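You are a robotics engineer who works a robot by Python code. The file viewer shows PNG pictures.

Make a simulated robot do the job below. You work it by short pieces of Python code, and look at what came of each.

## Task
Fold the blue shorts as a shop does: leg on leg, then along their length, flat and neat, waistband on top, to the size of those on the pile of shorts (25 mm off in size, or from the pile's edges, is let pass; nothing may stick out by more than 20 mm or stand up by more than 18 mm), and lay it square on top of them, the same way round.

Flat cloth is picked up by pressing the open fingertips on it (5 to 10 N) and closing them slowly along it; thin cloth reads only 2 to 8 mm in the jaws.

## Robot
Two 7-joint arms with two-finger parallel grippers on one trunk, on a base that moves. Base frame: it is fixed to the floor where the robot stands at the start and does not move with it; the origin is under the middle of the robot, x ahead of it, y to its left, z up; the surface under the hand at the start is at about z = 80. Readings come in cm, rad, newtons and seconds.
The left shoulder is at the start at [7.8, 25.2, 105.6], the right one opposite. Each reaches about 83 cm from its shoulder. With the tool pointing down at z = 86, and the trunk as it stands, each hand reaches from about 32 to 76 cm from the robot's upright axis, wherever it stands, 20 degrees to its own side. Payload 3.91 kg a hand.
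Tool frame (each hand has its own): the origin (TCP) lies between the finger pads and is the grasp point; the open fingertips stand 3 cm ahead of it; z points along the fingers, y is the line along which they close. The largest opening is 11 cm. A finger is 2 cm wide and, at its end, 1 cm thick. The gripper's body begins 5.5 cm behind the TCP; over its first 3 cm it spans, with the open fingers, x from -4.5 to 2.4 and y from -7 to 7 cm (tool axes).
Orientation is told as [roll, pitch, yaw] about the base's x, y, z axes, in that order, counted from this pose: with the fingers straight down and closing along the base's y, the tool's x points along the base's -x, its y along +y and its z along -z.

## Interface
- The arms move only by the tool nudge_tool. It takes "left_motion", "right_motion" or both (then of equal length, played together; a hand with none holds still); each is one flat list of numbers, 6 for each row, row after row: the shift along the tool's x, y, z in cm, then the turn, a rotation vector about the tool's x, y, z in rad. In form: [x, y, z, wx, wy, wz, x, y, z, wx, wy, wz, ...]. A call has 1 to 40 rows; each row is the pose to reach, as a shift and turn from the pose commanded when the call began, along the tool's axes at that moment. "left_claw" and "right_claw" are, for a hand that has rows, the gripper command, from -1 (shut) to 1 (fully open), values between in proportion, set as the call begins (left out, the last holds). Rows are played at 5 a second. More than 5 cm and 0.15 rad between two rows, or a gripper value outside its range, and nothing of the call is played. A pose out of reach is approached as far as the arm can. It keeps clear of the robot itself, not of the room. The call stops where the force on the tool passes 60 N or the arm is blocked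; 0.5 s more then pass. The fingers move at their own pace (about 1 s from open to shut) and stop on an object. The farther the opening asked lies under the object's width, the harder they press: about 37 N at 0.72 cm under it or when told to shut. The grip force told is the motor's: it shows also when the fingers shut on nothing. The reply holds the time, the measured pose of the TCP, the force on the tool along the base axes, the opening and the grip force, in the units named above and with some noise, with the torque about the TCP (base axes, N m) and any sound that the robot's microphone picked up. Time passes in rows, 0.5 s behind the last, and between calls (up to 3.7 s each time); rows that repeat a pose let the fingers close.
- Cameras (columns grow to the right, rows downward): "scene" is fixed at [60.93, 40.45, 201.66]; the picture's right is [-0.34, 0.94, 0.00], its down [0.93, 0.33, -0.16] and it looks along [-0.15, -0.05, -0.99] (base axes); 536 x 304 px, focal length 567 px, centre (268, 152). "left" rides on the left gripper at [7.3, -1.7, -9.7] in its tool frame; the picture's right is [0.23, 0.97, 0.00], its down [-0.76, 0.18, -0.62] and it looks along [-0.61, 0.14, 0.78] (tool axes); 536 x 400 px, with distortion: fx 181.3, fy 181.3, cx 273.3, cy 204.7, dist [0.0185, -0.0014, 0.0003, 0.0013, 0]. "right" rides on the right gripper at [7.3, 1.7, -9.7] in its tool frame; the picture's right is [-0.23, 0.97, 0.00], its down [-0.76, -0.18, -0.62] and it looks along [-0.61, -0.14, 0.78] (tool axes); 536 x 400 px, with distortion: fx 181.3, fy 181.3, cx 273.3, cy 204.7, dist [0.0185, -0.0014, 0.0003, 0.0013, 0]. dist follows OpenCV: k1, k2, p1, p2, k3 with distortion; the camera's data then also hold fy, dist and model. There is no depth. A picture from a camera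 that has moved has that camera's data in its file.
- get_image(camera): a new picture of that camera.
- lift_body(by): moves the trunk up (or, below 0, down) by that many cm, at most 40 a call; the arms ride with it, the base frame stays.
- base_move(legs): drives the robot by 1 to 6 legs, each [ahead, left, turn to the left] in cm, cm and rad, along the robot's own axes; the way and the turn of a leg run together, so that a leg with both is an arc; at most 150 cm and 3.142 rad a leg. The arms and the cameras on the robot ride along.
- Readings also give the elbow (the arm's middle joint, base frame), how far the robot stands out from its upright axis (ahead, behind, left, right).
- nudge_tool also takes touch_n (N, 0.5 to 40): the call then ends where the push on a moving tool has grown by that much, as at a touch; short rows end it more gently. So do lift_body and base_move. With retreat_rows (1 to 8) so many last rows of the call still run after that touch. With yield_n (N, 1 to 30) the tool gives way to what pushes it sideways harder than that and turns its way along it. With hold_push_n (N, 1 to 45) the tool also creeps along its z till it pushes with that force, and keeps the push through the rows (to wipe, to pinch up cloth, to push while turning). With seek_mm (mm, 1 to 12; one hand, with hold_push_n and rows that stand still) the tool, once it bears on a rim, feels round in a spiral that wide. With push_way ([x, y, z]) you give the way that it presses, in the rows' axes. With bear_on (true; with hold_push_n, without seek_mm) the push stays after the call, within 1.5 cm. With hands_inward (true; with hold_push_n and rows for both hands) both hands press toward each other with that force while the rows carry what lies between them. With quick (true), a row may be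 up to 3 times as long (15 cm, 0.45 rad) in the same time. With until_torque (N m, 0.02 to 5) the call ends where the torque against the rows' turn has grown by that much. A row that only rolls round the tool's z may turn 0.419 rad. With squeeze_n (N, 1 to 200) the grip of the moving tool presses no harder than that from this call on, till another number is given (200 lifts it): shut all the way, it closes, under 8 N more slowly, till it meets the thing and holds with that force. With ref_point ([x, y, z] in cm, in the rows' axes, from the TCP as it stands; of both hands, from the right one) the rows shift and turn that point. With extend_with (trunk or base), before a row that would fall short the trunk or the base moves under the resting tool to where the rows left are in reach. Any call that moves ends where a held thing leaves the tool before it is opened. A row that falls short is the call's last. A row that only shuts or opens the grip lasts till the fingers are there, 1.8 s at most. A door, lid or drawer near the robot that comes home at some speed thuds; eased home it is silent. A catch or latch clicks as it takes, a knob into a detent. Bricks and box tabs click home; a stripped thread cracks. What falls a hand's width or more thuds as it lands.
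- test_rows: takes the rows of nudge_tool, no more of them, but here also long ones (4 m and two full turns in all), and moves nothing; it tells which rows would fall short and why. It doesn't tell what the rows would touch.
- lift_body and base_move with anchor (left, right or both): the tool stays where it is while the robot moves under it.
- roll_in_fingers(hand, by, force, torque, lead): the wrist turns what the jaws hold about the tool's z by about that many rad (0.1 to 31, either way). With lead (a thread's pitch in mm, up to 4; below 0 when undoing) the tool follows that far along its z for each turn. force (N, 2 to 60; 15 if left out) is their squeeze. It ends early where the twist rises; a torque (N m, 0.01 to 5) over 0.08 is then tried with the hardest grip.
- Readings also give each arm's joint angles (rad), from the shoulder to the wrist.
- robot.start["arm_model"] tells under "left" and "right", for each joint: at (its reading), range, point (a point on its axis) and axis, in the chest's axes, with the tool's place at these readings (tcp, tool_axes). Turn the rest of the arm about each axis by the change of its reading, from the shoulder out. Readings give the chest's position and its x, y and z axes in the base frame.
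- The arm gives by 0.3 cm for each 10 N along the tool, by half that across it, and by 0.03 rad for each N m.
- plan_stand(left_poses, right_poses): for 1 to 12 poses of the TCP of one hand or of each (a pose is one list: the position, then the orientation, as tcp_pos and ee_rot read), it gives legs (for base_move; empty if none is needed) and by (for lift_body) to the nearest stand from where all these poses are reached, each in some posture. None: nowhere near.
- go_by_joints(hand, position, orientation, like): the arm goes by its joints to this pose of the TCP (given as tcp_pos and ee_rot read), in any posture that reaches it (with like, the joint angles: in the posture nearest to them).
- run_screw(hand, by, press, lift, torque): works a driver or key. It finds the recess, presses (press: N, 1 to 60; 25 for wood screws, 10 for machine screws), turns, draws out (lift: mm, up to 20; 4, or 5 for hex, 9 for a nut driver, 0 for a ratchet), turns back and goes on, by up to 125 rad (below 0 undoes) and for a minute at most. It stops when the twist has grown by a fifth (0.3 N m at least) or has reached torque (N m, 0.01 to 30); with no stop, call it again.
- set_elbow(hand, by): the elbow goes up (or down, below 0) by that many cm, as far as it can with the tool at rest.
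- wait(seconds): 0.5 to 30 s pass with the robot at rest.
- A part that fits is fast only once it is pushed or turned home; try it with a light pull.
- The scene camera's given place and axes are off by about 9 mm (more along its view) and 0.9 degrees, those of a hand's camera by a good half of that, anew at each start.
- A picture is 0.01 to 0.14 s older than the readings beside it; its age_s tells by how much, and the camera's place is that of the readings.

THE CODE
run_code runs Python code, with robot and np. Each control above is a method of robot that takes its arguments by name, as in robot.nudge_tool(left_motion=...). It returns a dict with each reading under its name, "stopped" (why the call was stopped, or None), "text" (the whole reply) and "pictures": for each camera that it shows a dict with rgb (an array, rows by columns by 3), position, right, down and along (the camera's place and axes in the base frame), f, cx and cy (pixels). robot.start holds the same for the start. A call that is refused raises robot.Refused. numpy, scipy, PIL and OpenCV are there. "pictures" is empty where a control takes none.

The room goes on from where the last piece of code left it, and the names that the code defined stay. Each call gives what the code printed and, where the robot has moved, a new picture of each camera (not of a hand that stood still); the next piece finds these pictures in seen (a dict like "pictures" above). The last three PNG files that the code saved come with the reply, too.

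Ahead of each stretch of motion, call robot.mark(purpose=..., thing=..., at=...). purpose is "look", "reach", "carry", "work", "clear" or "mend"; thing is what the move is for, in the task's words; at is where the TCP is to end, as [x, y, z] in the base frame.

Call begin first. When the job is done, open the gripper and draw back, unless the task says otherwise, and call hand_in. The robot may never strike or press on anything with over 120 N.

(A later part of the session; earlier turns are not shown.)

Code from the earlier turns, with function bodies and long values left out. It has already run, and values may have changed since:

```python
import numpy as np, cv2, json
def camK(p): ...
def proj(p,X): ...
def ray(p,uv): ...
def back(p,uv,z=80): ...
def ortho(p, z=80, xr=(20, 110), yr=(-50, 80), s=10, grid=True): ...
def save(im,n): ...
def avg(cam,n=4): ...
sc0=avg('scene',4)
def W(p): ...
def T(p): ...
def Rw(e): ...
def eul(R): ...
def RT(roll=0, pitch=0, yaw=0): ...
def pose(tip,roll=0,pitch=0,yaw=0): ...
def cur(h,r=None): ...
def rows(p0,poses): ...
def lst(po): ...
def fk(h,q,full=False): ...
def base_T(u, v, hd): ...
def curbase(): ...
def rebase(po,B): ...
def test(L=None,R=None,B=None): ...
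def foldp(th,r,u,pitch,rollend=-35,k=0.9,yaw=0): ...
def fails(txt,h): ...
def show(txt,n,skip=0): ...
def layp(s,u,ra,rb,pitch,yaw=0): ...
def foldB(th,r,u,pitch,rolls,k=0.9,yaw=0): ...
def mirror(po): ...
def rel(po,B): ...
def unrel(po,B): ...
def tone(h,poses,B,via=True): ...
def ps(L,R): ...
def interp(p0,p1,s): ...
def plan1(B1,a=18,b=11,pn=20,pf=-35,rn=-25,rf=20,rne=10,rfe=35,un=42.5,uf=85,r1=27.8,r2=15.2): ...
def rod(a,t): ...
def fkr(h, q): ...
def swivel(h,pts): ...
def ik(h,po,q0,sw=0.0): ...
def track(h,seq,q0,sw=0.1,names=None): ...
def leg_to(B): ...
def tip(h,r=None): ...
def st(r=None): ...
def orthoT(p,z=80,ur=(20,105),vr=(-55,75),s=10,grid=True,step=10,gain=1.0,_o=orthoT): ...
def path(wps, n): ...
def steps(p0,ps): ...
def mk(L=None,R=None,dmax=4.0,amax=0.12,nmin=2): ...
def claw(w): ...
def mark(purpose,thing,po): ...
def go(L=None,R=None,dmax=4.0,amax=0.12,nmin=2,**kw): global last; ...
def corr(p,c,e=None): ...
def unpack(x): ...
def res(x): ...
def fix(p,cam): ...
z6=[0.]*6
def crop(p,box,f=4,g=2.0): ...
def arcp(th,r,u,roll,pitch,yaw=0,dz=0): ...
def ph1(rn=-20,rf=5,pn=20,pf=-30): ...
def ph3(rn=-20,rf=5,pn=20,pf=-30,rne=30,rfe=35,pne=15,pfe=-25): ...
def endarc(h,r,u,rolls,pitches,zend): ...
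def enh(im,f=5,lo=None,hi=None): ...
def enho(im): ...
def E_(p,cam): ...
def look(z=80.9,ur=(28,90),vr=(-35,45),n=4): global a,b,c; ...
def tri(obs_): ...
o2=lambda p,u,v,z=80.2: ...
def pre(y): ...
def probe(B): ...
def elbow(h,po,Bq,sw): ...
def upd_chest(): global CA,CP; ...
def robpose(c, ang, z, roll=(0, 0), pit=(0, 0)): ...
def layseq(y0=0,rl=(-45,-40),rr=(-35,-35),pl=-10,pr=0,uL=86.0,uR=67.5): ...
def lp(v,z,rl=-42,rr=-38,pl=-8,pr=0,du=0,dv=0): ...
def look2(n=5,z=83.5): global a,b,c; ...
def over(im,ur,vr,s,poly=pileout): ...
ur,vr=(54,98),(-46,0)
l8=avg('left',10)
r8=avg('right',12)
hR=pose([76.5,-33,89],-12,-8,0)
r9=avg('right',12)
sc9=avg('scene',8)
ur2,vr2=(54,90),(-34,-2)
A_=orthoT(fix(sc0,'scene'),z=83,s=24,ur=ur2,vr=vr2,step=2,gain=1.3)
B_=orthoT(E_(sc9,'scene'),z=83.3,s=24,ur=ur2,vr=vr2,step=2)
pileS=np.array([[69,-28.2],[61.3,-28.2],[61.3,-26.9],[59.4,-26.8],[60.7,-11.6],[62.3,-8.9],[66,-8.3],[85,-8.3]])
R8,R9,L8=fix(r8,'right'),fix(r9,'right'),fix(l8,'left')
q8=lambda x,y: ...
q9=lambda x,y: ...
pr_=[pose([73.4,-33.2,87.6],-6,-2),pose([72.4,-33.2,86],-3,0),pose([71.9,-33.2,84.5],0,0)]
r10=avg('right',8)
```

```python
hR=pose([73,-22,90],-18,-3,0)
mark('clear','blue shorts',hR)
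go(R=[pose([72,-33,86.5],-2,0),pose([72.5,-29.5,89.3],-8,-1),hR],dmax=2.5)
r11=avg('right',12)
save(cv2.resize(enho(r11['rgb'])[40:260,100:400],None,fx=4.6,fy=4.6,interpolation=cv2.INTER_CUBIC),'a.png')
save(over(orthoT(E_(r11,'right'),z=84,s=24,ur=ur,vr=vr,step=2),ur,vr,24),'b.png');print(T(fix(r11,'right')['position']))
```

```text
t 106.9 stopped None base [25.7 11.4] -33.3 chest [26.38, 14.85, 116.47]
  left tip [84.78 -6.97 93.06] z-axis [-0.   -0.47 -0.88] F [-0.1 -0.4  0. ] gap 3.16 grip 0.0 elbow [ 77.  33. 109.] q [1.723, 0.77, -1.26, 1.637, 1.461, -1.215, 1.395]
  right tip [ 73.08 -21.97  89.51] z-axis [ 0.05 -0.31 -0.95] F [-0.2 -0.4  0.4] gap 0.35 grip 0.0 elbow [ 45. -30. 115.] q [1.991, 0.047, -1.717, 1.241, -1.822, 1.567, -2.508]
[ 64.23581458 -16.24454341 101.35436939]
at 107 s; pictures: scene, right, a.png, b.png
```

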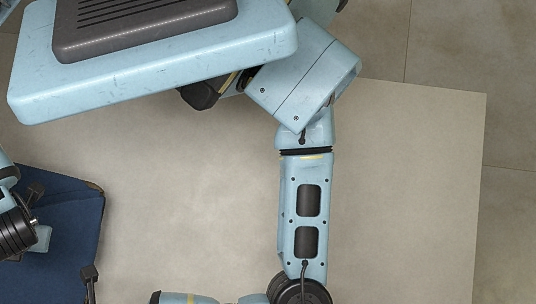

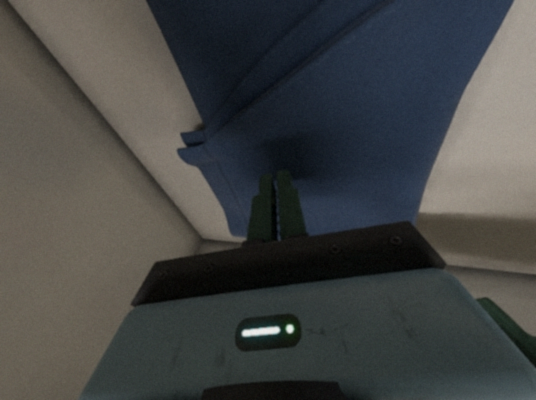

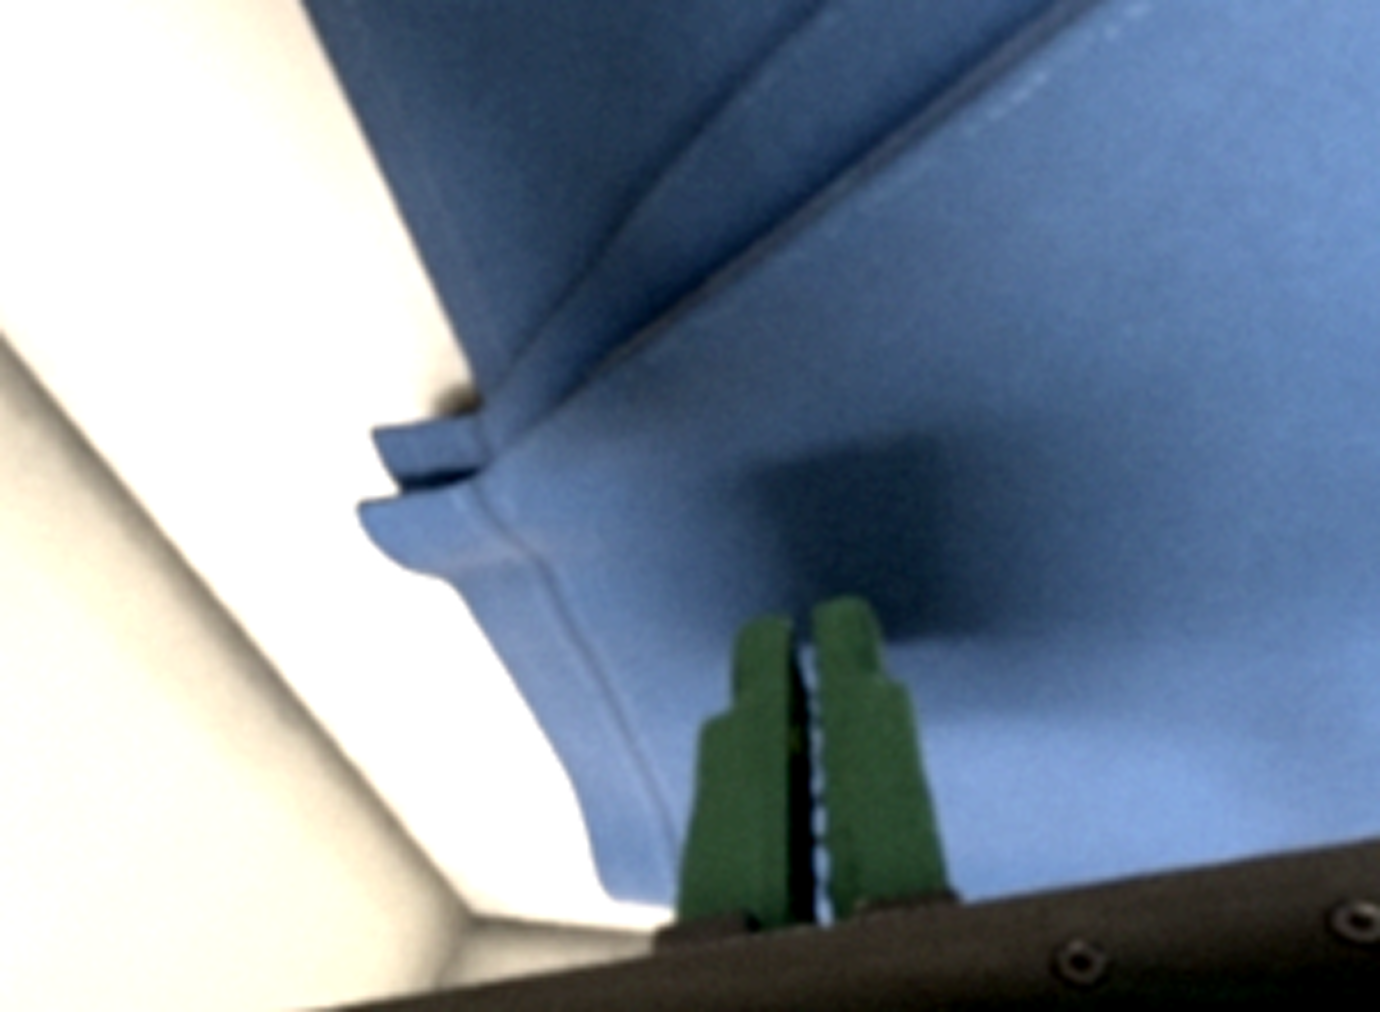

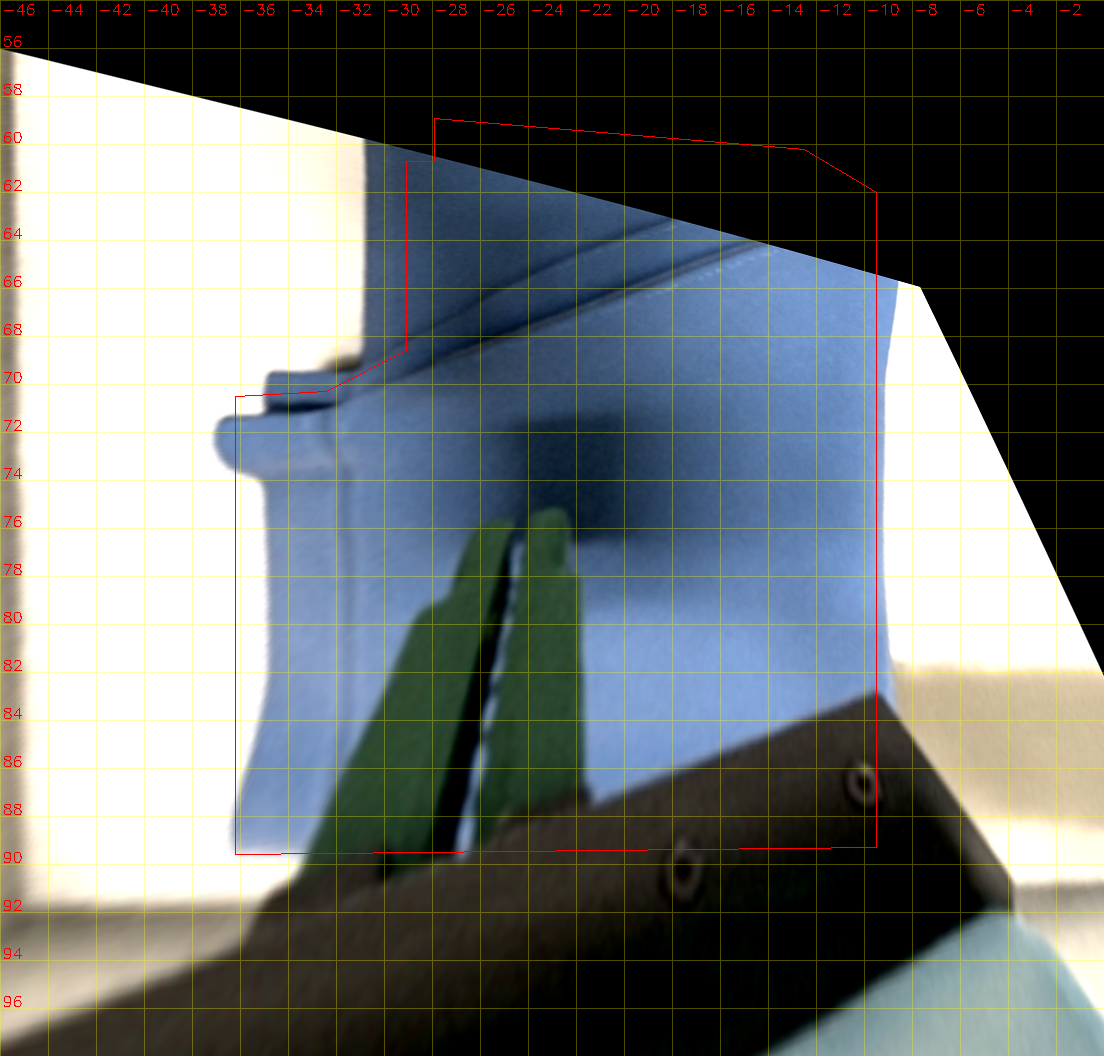

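```python
pL=[pose([87.6,-10.6,89],-12,-3,0),pose([88.0,-11.3,86.4],-3,0,0),pose([88.0,-11.3,84.5],0,0,0)]
pR=[pose([73.3,-31.5,88.3],-6,0,-6),pose([73,-33.3,86.2],-1,0,-8),pose([72.6,-33.3,84.1],0,0,-8)]
mark('work','blue shorts: press the corners flat',pR[-1])
go(L=pL,R=pR,dmax=2.2,left_claw=claw(0.4))
last=robot.nudge_tool(left_motion=z6*30,right_motion=z6*30,hold_push_n=16);st()
r12=avg('right',8);l12=avg('left',6)
save(cv2.resize(enho(r12['rgb'])[40:280,100:500],None,fx=3.6,fy=3.6,interpolation=cv2.INTER_CUBIC),'a.png')
save(cv2.resize(enho(l12['rgb'])[0:280,0:440],None,fx=3.3,fy=3.3,interpolation=cv2.INTER_CUBIC),'b.png')
```

```text
t 109.2 stopped None base [25.7 11.4] -33.3 chest [26.36, 14.86, 116.47]
  left tip [ 88.1  -11.31  84.55] z-axis [ 0.01  0.   -1.  ] F [-0.2 -0.2  1.2] gap 0.31 grip 0.1 elbow [ 74.  16. 109.] q [1.796, 0.264, -1.44, 0.901, 1.36, -1.504, 1.206]
  right tip [ 72.64 -33.32  84.22] z-axis [-0.   -0.01 -1.  ] F [-0.2 -0.1  0.5] gap 0.35 grip 0.1 elbow [ 42. -34. 111.] q [1.857, 0.195, -1.604, 0.895, -1.651, 1.435, -2.88]
t 115.4 stopped None base [25.7 11.4] -33.3 chest [26.14, 14.9, 116.46]
  left tip [ 88.01 -11.4   83.72] z-axis [ 0.01 -0.   -1.  ] F [ 0.8 -0.6 15.3] gap 0.31 grip 0.1 elbow [ 74.  16. 109.] q [1.78, 0.255, -1.435, 0.881, 1.347, -1.487, 1.194]
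  right tip [ 72.66 -33.3   83.66] z-axis [ 0.   -0.01 -1.  ] F [-0.4 -0.7 16.1] gap 0.35 grip 0.9 elbow [ 42. -34. 110.] q [1.847, 0.188, -1.606, 0.878, -1.656, 1.421, -2.887]
at 117 s; pictures: scene, right, left, a.png, b.png
```

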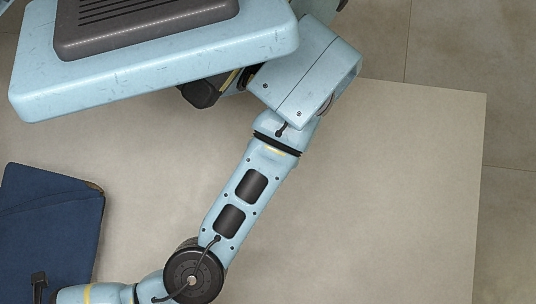

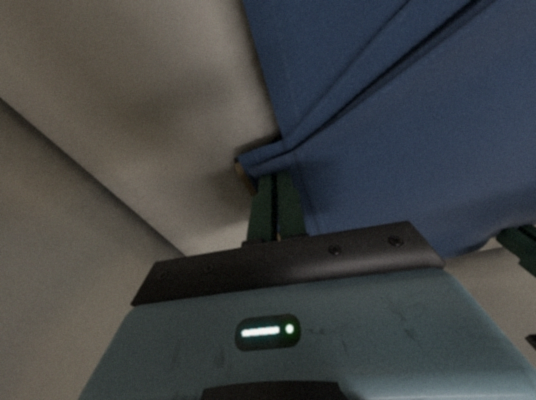

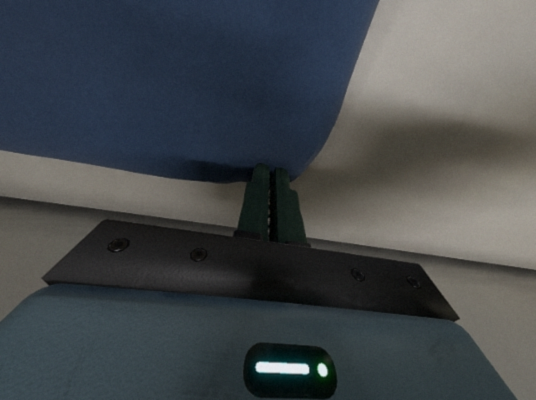

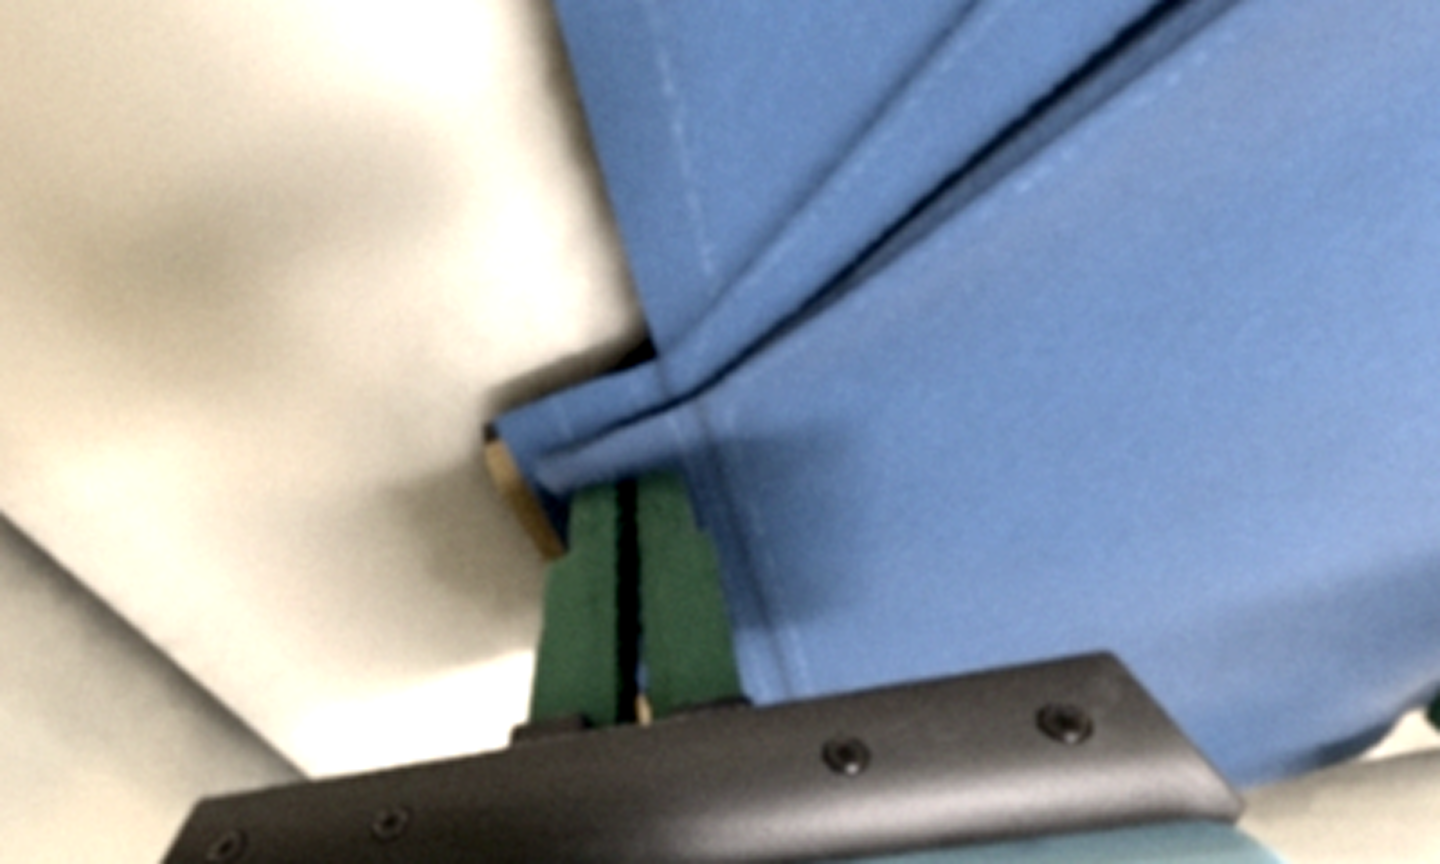

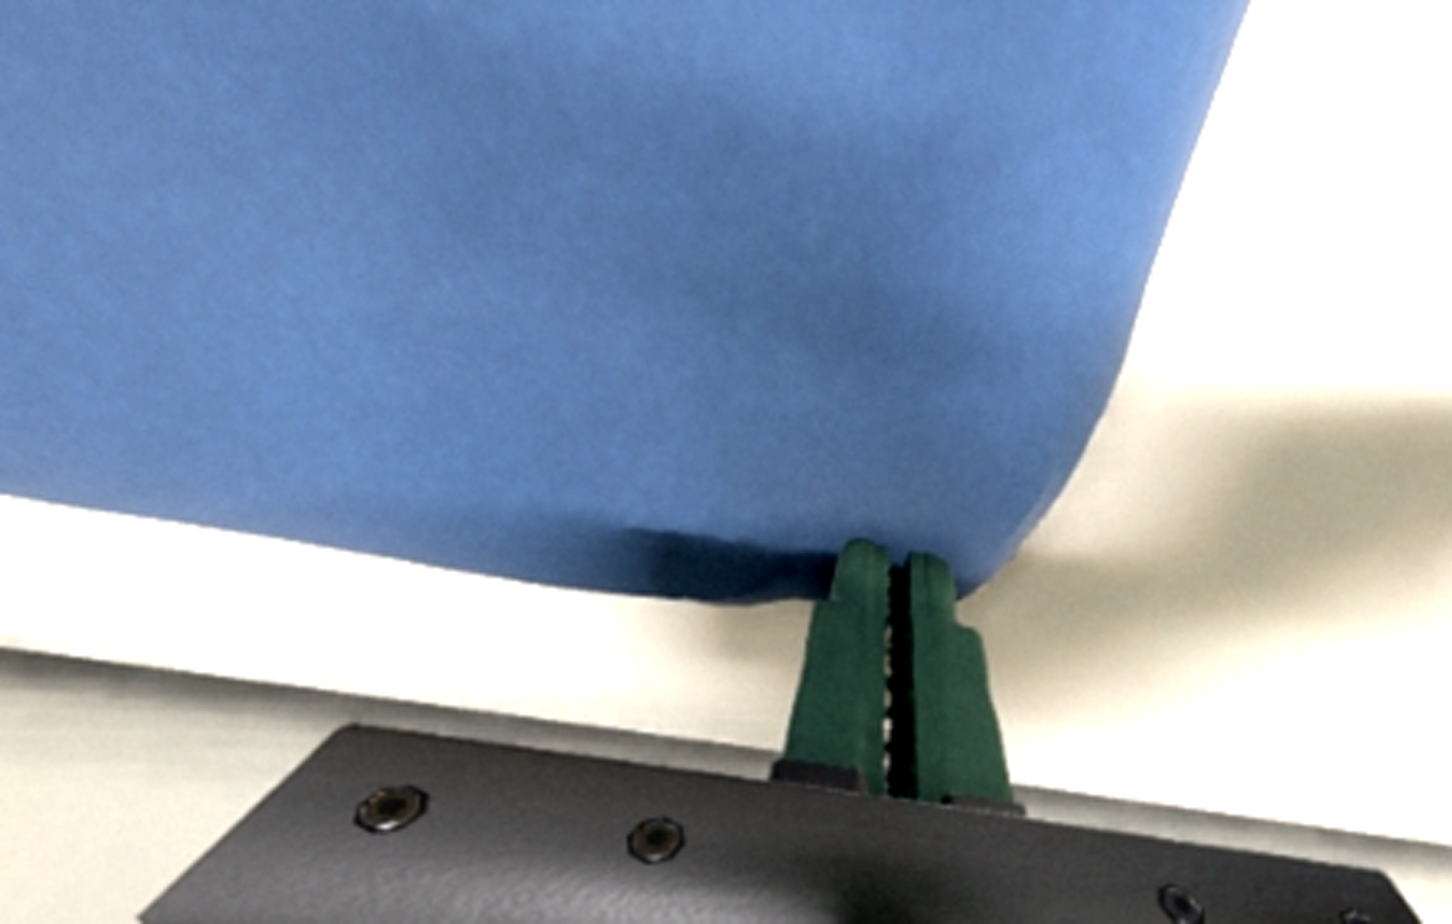

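```python
hR=pose([72,-20,90],-22,-3,0);hL=pose([86,-3,90],-38,0,0)
mark('clear','blue shorts',hR)
go(L=[pose([88,-11.2,86.8],-3,0),pose([87.5,-8.5,89.3],-15,0),hL],R=[pose([72.6,-33,86.5],-2,0,-7),pose([72.5,-29.5,89.3],-8,-1,-5),hR],dmax=2.5)
r13=avg('right',12);l13=avg('left',8);sc13=avg('scene',4)
save(cv2.resize(enho(r13['rgb'])[40:260,100:460],None,fx=4,fy=4,interpolation=cv2.INTER_CUBIC),'a.png')
save(np.hstack([over(orthoT(E_(p,cam),z=84,s=18,ur=ur,vr=vr,step=2),ur,vr,18) for p,cam in ((l13,'left'),(r13,'right'))]),'b.png');print(T(fix(r13,'right')['position']),T(fix(l13,'left')['position']))
save(cv2.resize(enho(l13['rgb'])[0:220,40:340],None,fx=4.5,fy=4.5,interpolation=cv2.INTER_CUBIC),'c.png')
```

```text
t 120.6 stopped None base [25.7 11.4] -33.3 chest [26.37, 14.84, 116.47]
  left tip [86.02 -2.95 89.12] z-axis [ 0.   -0.61 -0.79] F [ 0.  -0.3  0.1] gap 0.31 grip 0.1 elbow [ 75.  39. 106.] q [1.51, 0.934, -1.161, 1.71, 1.489, -0.986, 1.241]
  right tip [ 71.95 -20.1   89.15] z-axis [ 0.05 -0.37 -0.93] F [-0.2 -0.2  0.2] gap 0.35 grip 0.2 elbow [ 46. -29. 115.] q [1.997, 0.012, -1.749, 1.299, -1.848, 1.609, -2.431]
[ 63.14259745 -13.66565379 100.67020814] [ 79.17424279   3.54234568 100.01873784]
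at 121 s; pictures: scene, right, left, a.png, b.png, c.png
```

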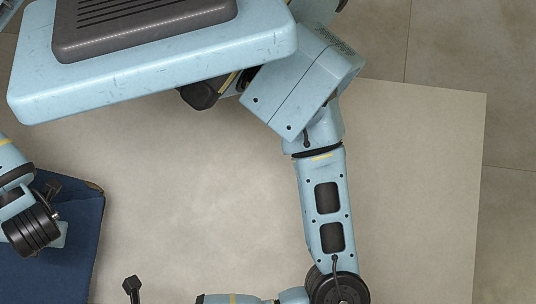

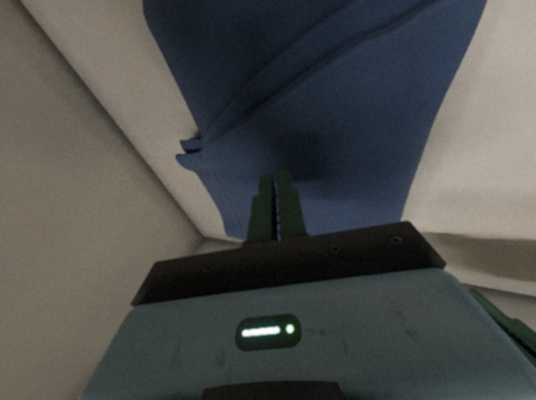

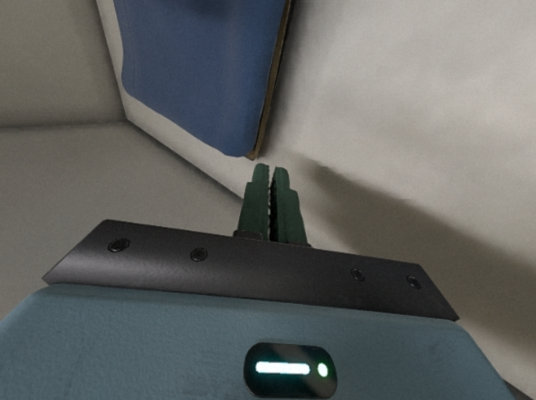

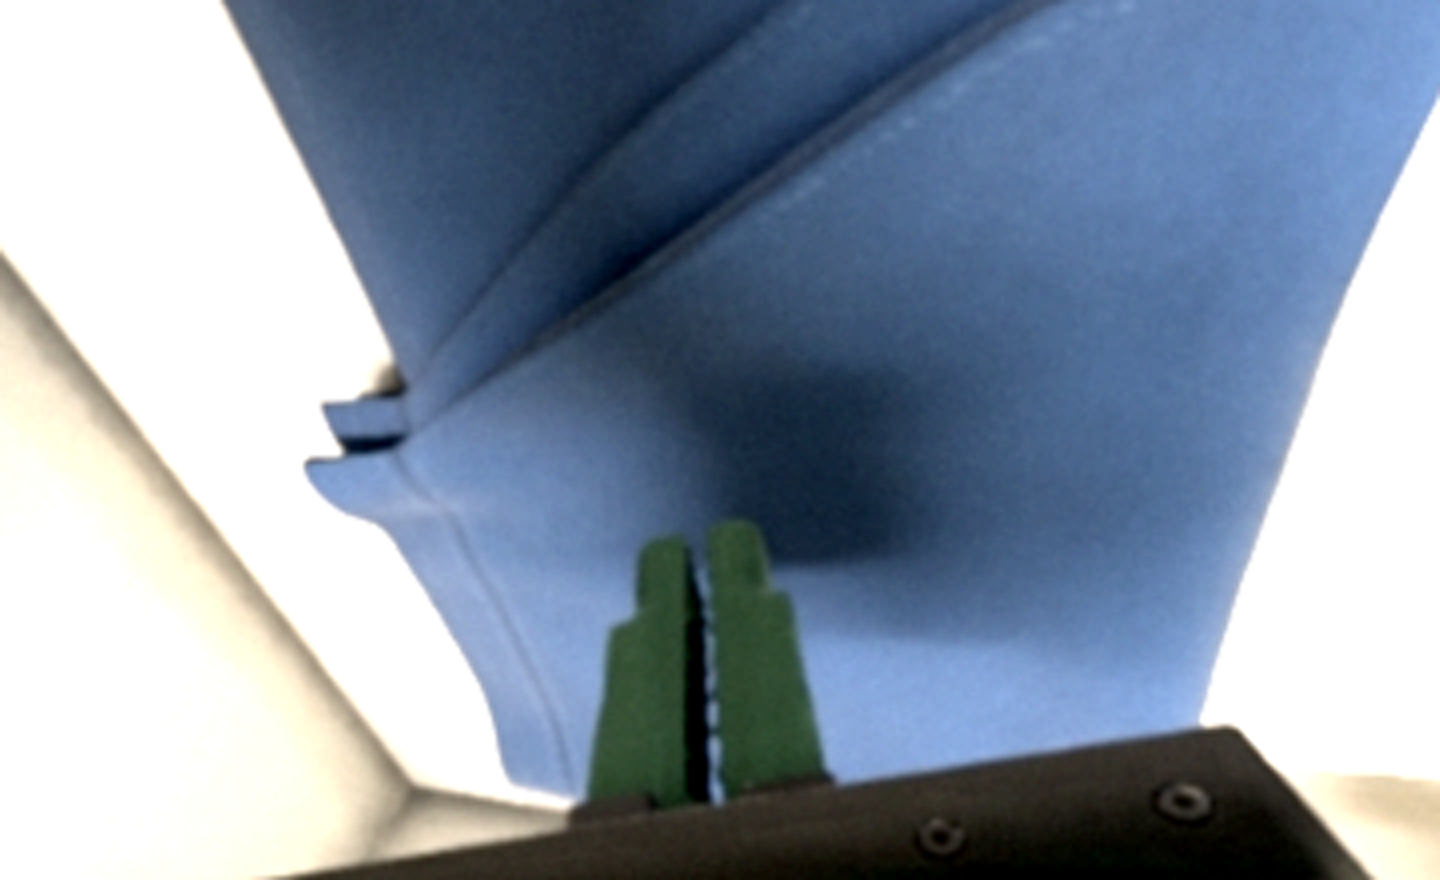

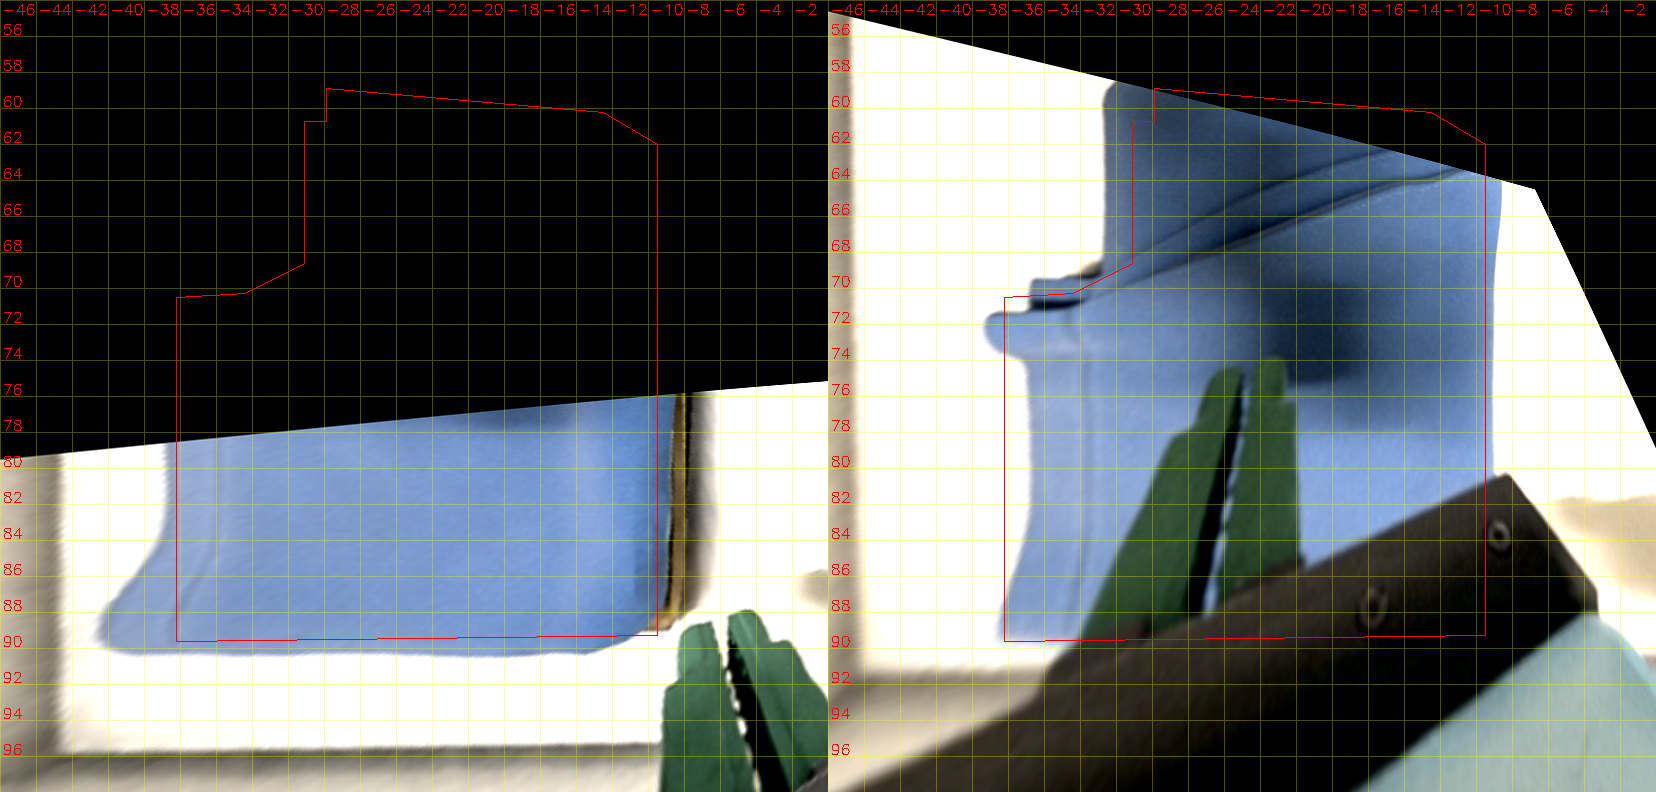

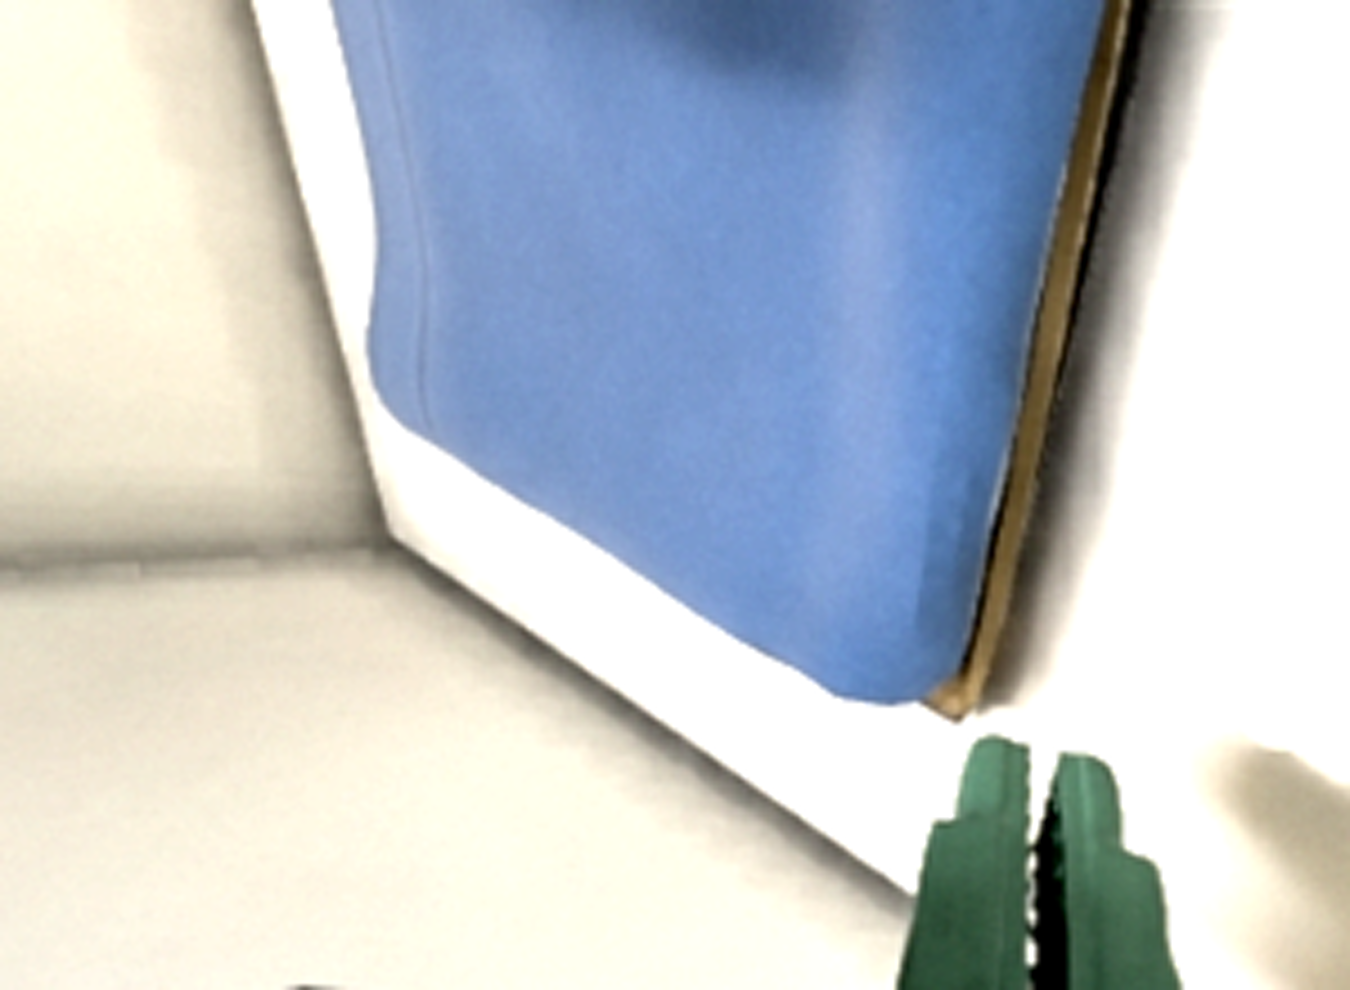

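```python
import inspect
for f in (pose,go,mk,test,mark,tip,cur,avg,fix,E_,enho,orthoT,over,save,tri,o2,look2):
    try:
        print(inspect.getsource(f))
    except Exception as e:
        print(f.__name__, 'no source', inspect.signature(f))
s14=avg('scene',6); l14=avg('left',6); r14=avg('right',6)
print(type(s14), s14.keys())
from PIL import Image
Image.fromarray(np.clip(s14['rgb'],0,255).astype(np.uint8)).resize((1608,912),Image.LANCZOS).save('s14.png')
Image.fromarray(np.clip(l14['rgb'],0,255).astype(np.uint8)).resize((1340,1000),Image.LANCZOS).save('l14.png')
Image.fromarray(np.clip(r14['rgb'],0,255).astype(np.uint8)).resize((1340,1000),Image.LANCZOS).save('r14.png')
```

```text
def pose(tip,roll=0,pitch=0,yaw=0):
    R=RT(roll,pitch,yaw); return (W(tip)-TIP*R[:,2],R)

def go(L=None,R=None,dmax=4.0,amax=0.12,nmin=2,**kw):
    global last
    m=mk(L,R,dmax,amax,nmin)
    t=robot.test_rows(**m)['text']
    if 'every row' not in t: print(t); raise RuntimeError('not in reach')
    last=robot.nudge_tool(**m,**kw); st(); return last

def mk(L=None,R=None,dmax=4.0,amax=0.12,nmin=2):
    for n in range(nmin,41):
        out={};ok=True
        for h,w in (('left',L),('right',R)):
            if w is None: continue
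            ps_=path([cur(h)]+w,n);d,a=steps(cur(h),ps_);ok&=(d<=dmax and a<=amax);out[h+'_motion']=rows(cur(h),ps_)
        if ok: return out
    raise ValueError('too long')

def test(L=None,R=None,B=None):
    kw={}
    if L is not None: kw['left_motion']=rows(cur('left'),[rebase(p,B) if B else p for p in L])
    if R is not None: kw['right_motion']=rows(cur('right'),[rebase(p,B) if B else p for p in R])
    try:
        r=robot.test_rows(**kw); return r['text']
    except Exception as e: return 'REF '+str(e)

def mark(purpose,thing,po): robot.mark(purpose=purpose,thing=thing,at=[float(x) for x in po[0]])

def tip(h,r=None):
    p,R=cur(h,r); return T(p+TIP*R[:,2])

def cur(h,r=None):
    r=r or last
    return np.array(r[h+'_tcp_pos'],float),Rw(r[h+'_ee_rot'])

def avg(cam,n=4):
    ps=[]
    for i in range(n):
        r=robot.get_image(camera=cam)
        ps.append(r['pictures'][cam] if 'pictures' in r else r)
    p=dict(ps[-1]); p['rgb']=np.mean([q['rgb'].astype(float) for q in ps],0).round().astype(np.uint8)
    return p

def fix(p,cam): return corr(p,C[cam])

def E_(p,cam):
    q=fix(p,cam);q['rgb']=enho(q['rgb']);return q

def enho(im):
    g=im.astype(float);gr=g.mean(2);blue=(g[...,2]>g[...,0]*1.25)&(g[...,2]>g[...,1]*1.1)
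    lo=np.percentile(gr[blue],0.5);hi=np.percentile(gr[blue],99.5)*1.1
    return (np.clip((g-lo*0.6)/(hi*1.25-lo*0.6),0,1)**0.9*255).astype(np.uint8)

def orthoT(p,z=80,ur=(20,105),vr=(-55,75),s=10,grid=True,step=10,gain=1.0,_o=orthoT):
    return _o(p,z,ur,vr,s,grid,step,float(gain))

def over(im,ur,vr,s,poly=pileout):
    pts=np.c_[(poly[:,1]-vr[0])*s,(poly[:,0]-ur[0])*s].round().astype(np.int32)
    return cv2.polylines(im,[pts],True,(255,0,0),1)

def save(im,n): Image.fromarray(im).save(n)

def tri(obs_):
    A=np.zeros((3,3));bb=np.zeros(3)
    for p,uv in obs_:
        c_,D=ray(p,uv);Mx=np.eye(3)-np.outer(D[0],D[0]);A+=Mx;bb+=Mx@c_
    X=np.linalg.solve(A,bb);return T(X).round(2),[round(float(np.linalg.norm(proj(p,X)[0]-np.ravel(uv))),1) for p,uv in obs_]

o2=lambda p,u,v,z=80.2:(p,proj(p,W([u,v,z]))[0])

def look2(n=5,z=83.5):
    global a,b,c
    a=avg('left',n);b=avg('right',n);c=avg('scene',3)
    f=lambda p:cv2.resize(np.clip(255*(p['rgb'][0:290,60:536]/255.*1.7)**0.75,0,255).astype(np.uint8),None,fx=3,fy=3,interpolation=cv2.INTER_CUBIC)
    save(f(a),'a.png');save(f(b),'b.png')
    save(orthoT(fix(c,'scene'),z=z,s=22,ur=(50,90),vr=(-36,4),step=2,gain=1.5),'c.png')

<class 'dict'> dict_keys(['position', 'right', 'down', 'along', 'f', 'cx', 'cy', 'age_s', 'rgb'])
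at 121 s; pictures: s14.png, l14.png, r14.png
```

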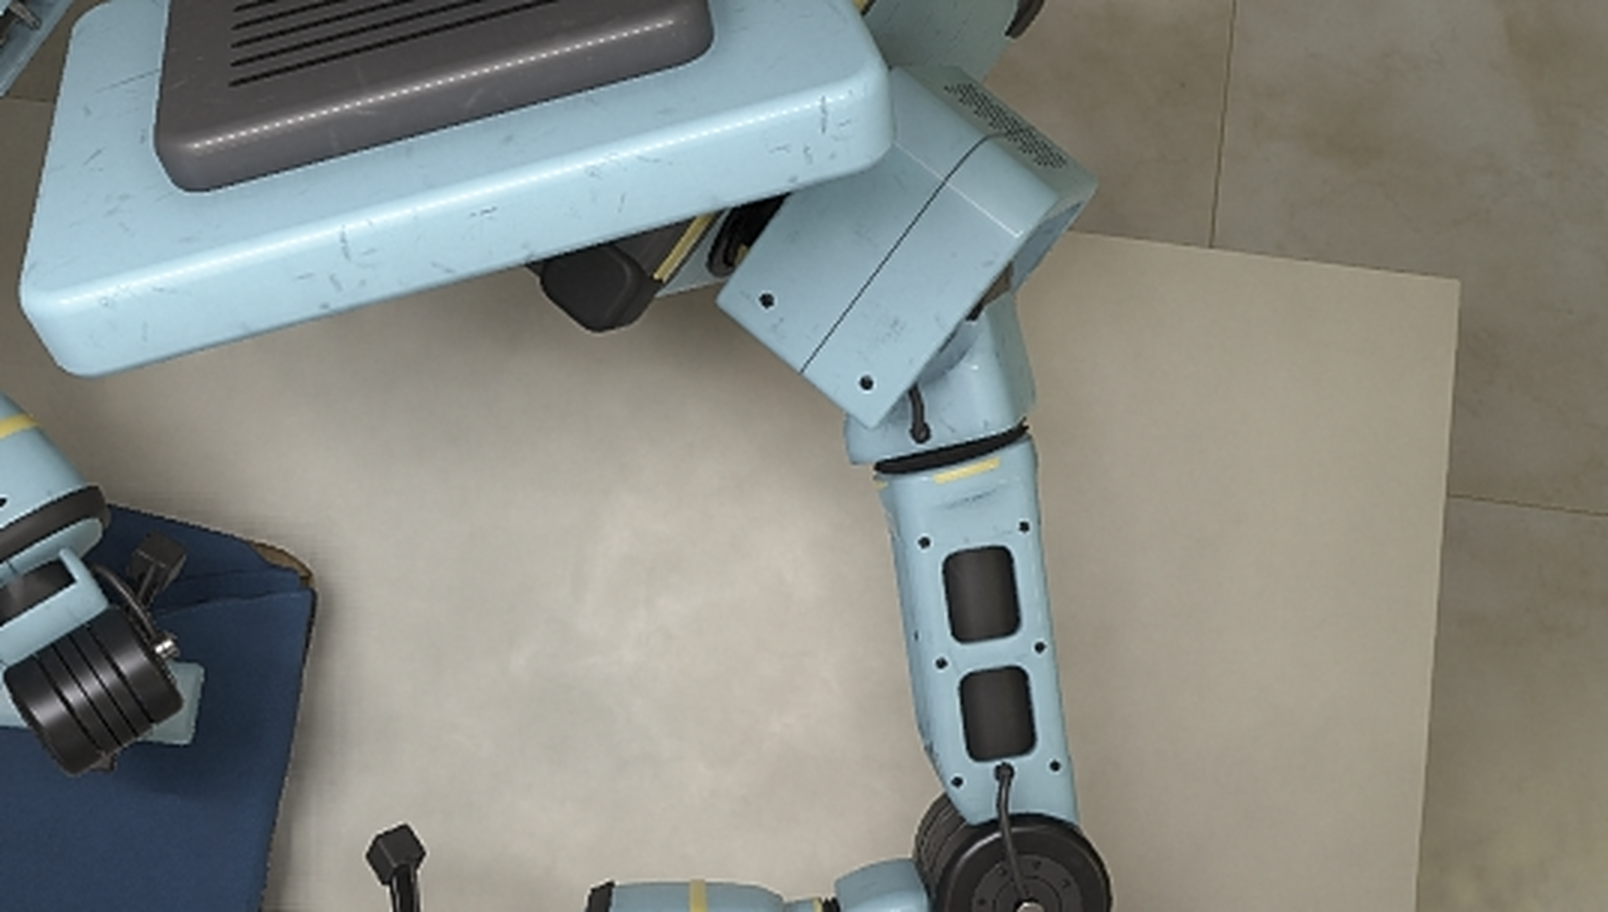

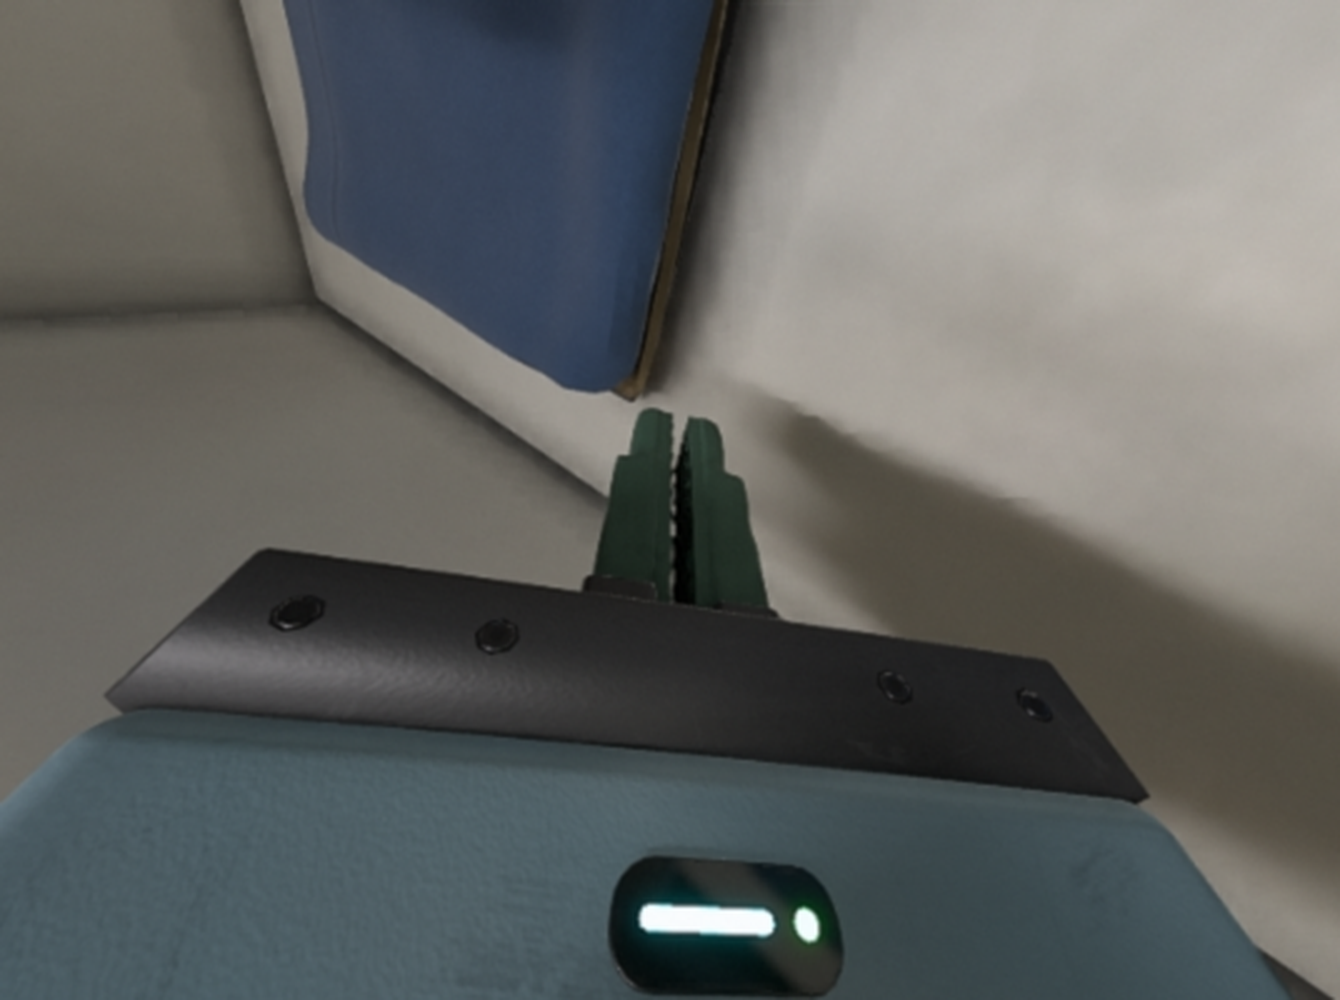

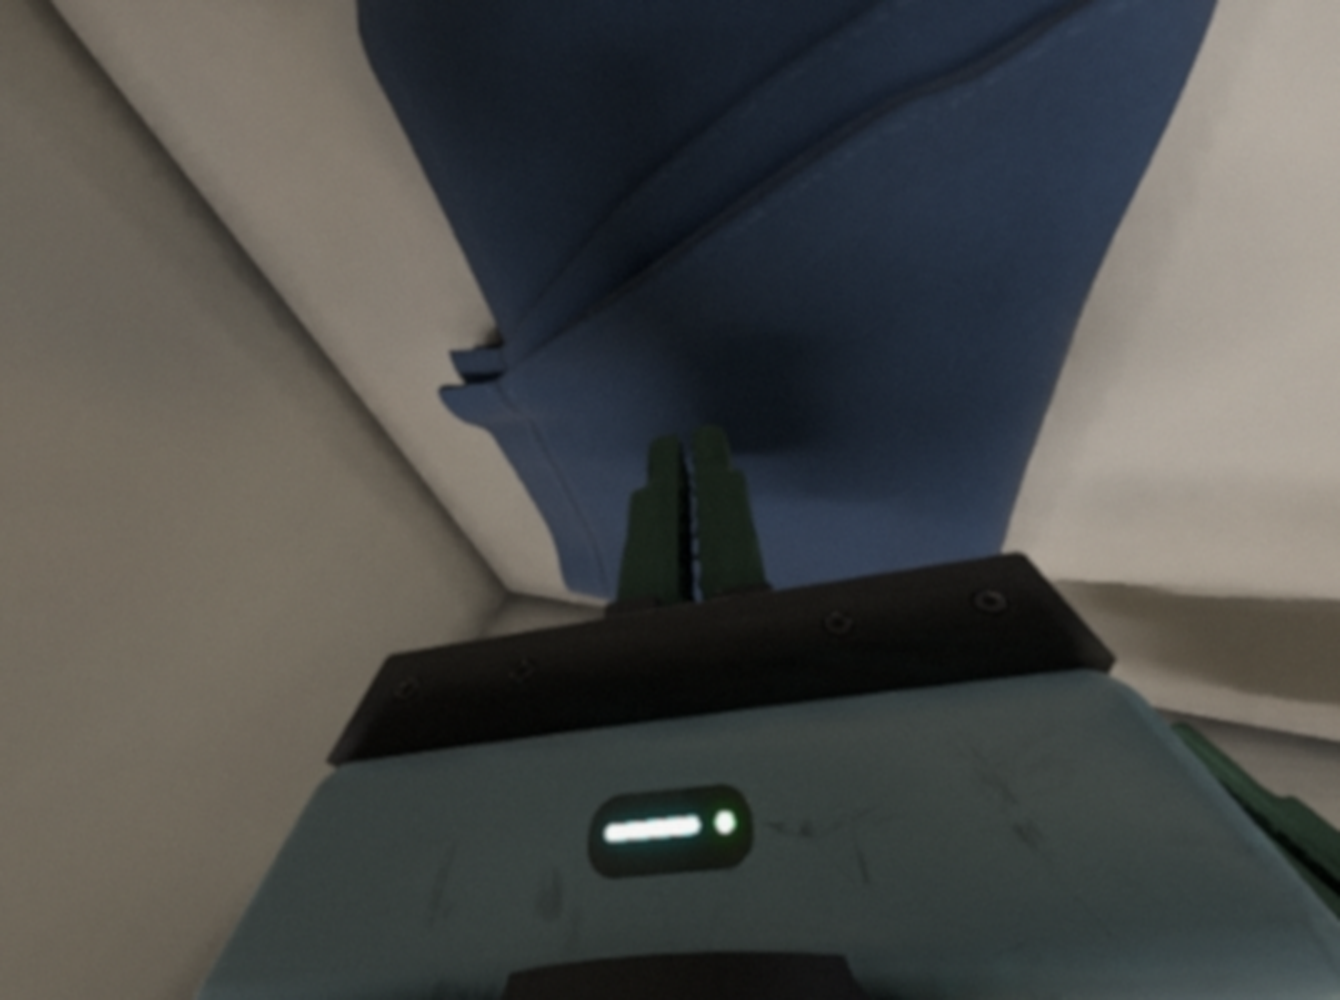

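```python
r14=avg('right',12)
im=r14['rgb'][110:200,155:245].astype(float)
im=np.clip((im-15)/(110-15),0,1)**0.8*255
save(cv2.resize(im.astype(np.uint8),None,fx=12,fy=12,interpolation=cv2.INTER_CUBIC),'z1.png')
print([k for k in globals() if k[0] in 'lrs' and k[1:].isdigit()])
for k in ['r10','r11','r12','r13','l10','l11','l12','l13']:
    if k in globals():
        p=globals()[k]; print(k, T(np.array(p['position'])).round(1))
```

```text
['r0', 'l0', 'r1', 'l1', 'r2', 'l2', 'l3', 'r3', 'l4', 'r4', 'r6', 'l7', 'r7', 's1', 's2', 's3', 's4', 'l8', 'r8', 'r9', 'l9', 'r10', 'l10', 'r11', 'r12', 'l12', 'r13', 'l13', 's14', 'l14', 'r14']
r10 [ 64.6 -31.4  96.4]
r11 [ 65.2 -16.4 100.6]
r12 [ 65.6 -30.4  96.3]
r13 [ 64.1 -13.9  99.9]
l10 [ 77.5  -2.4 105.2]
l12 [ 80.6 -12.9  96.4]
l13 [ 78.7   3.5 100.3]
at 121 s; pictures: z1.png
```

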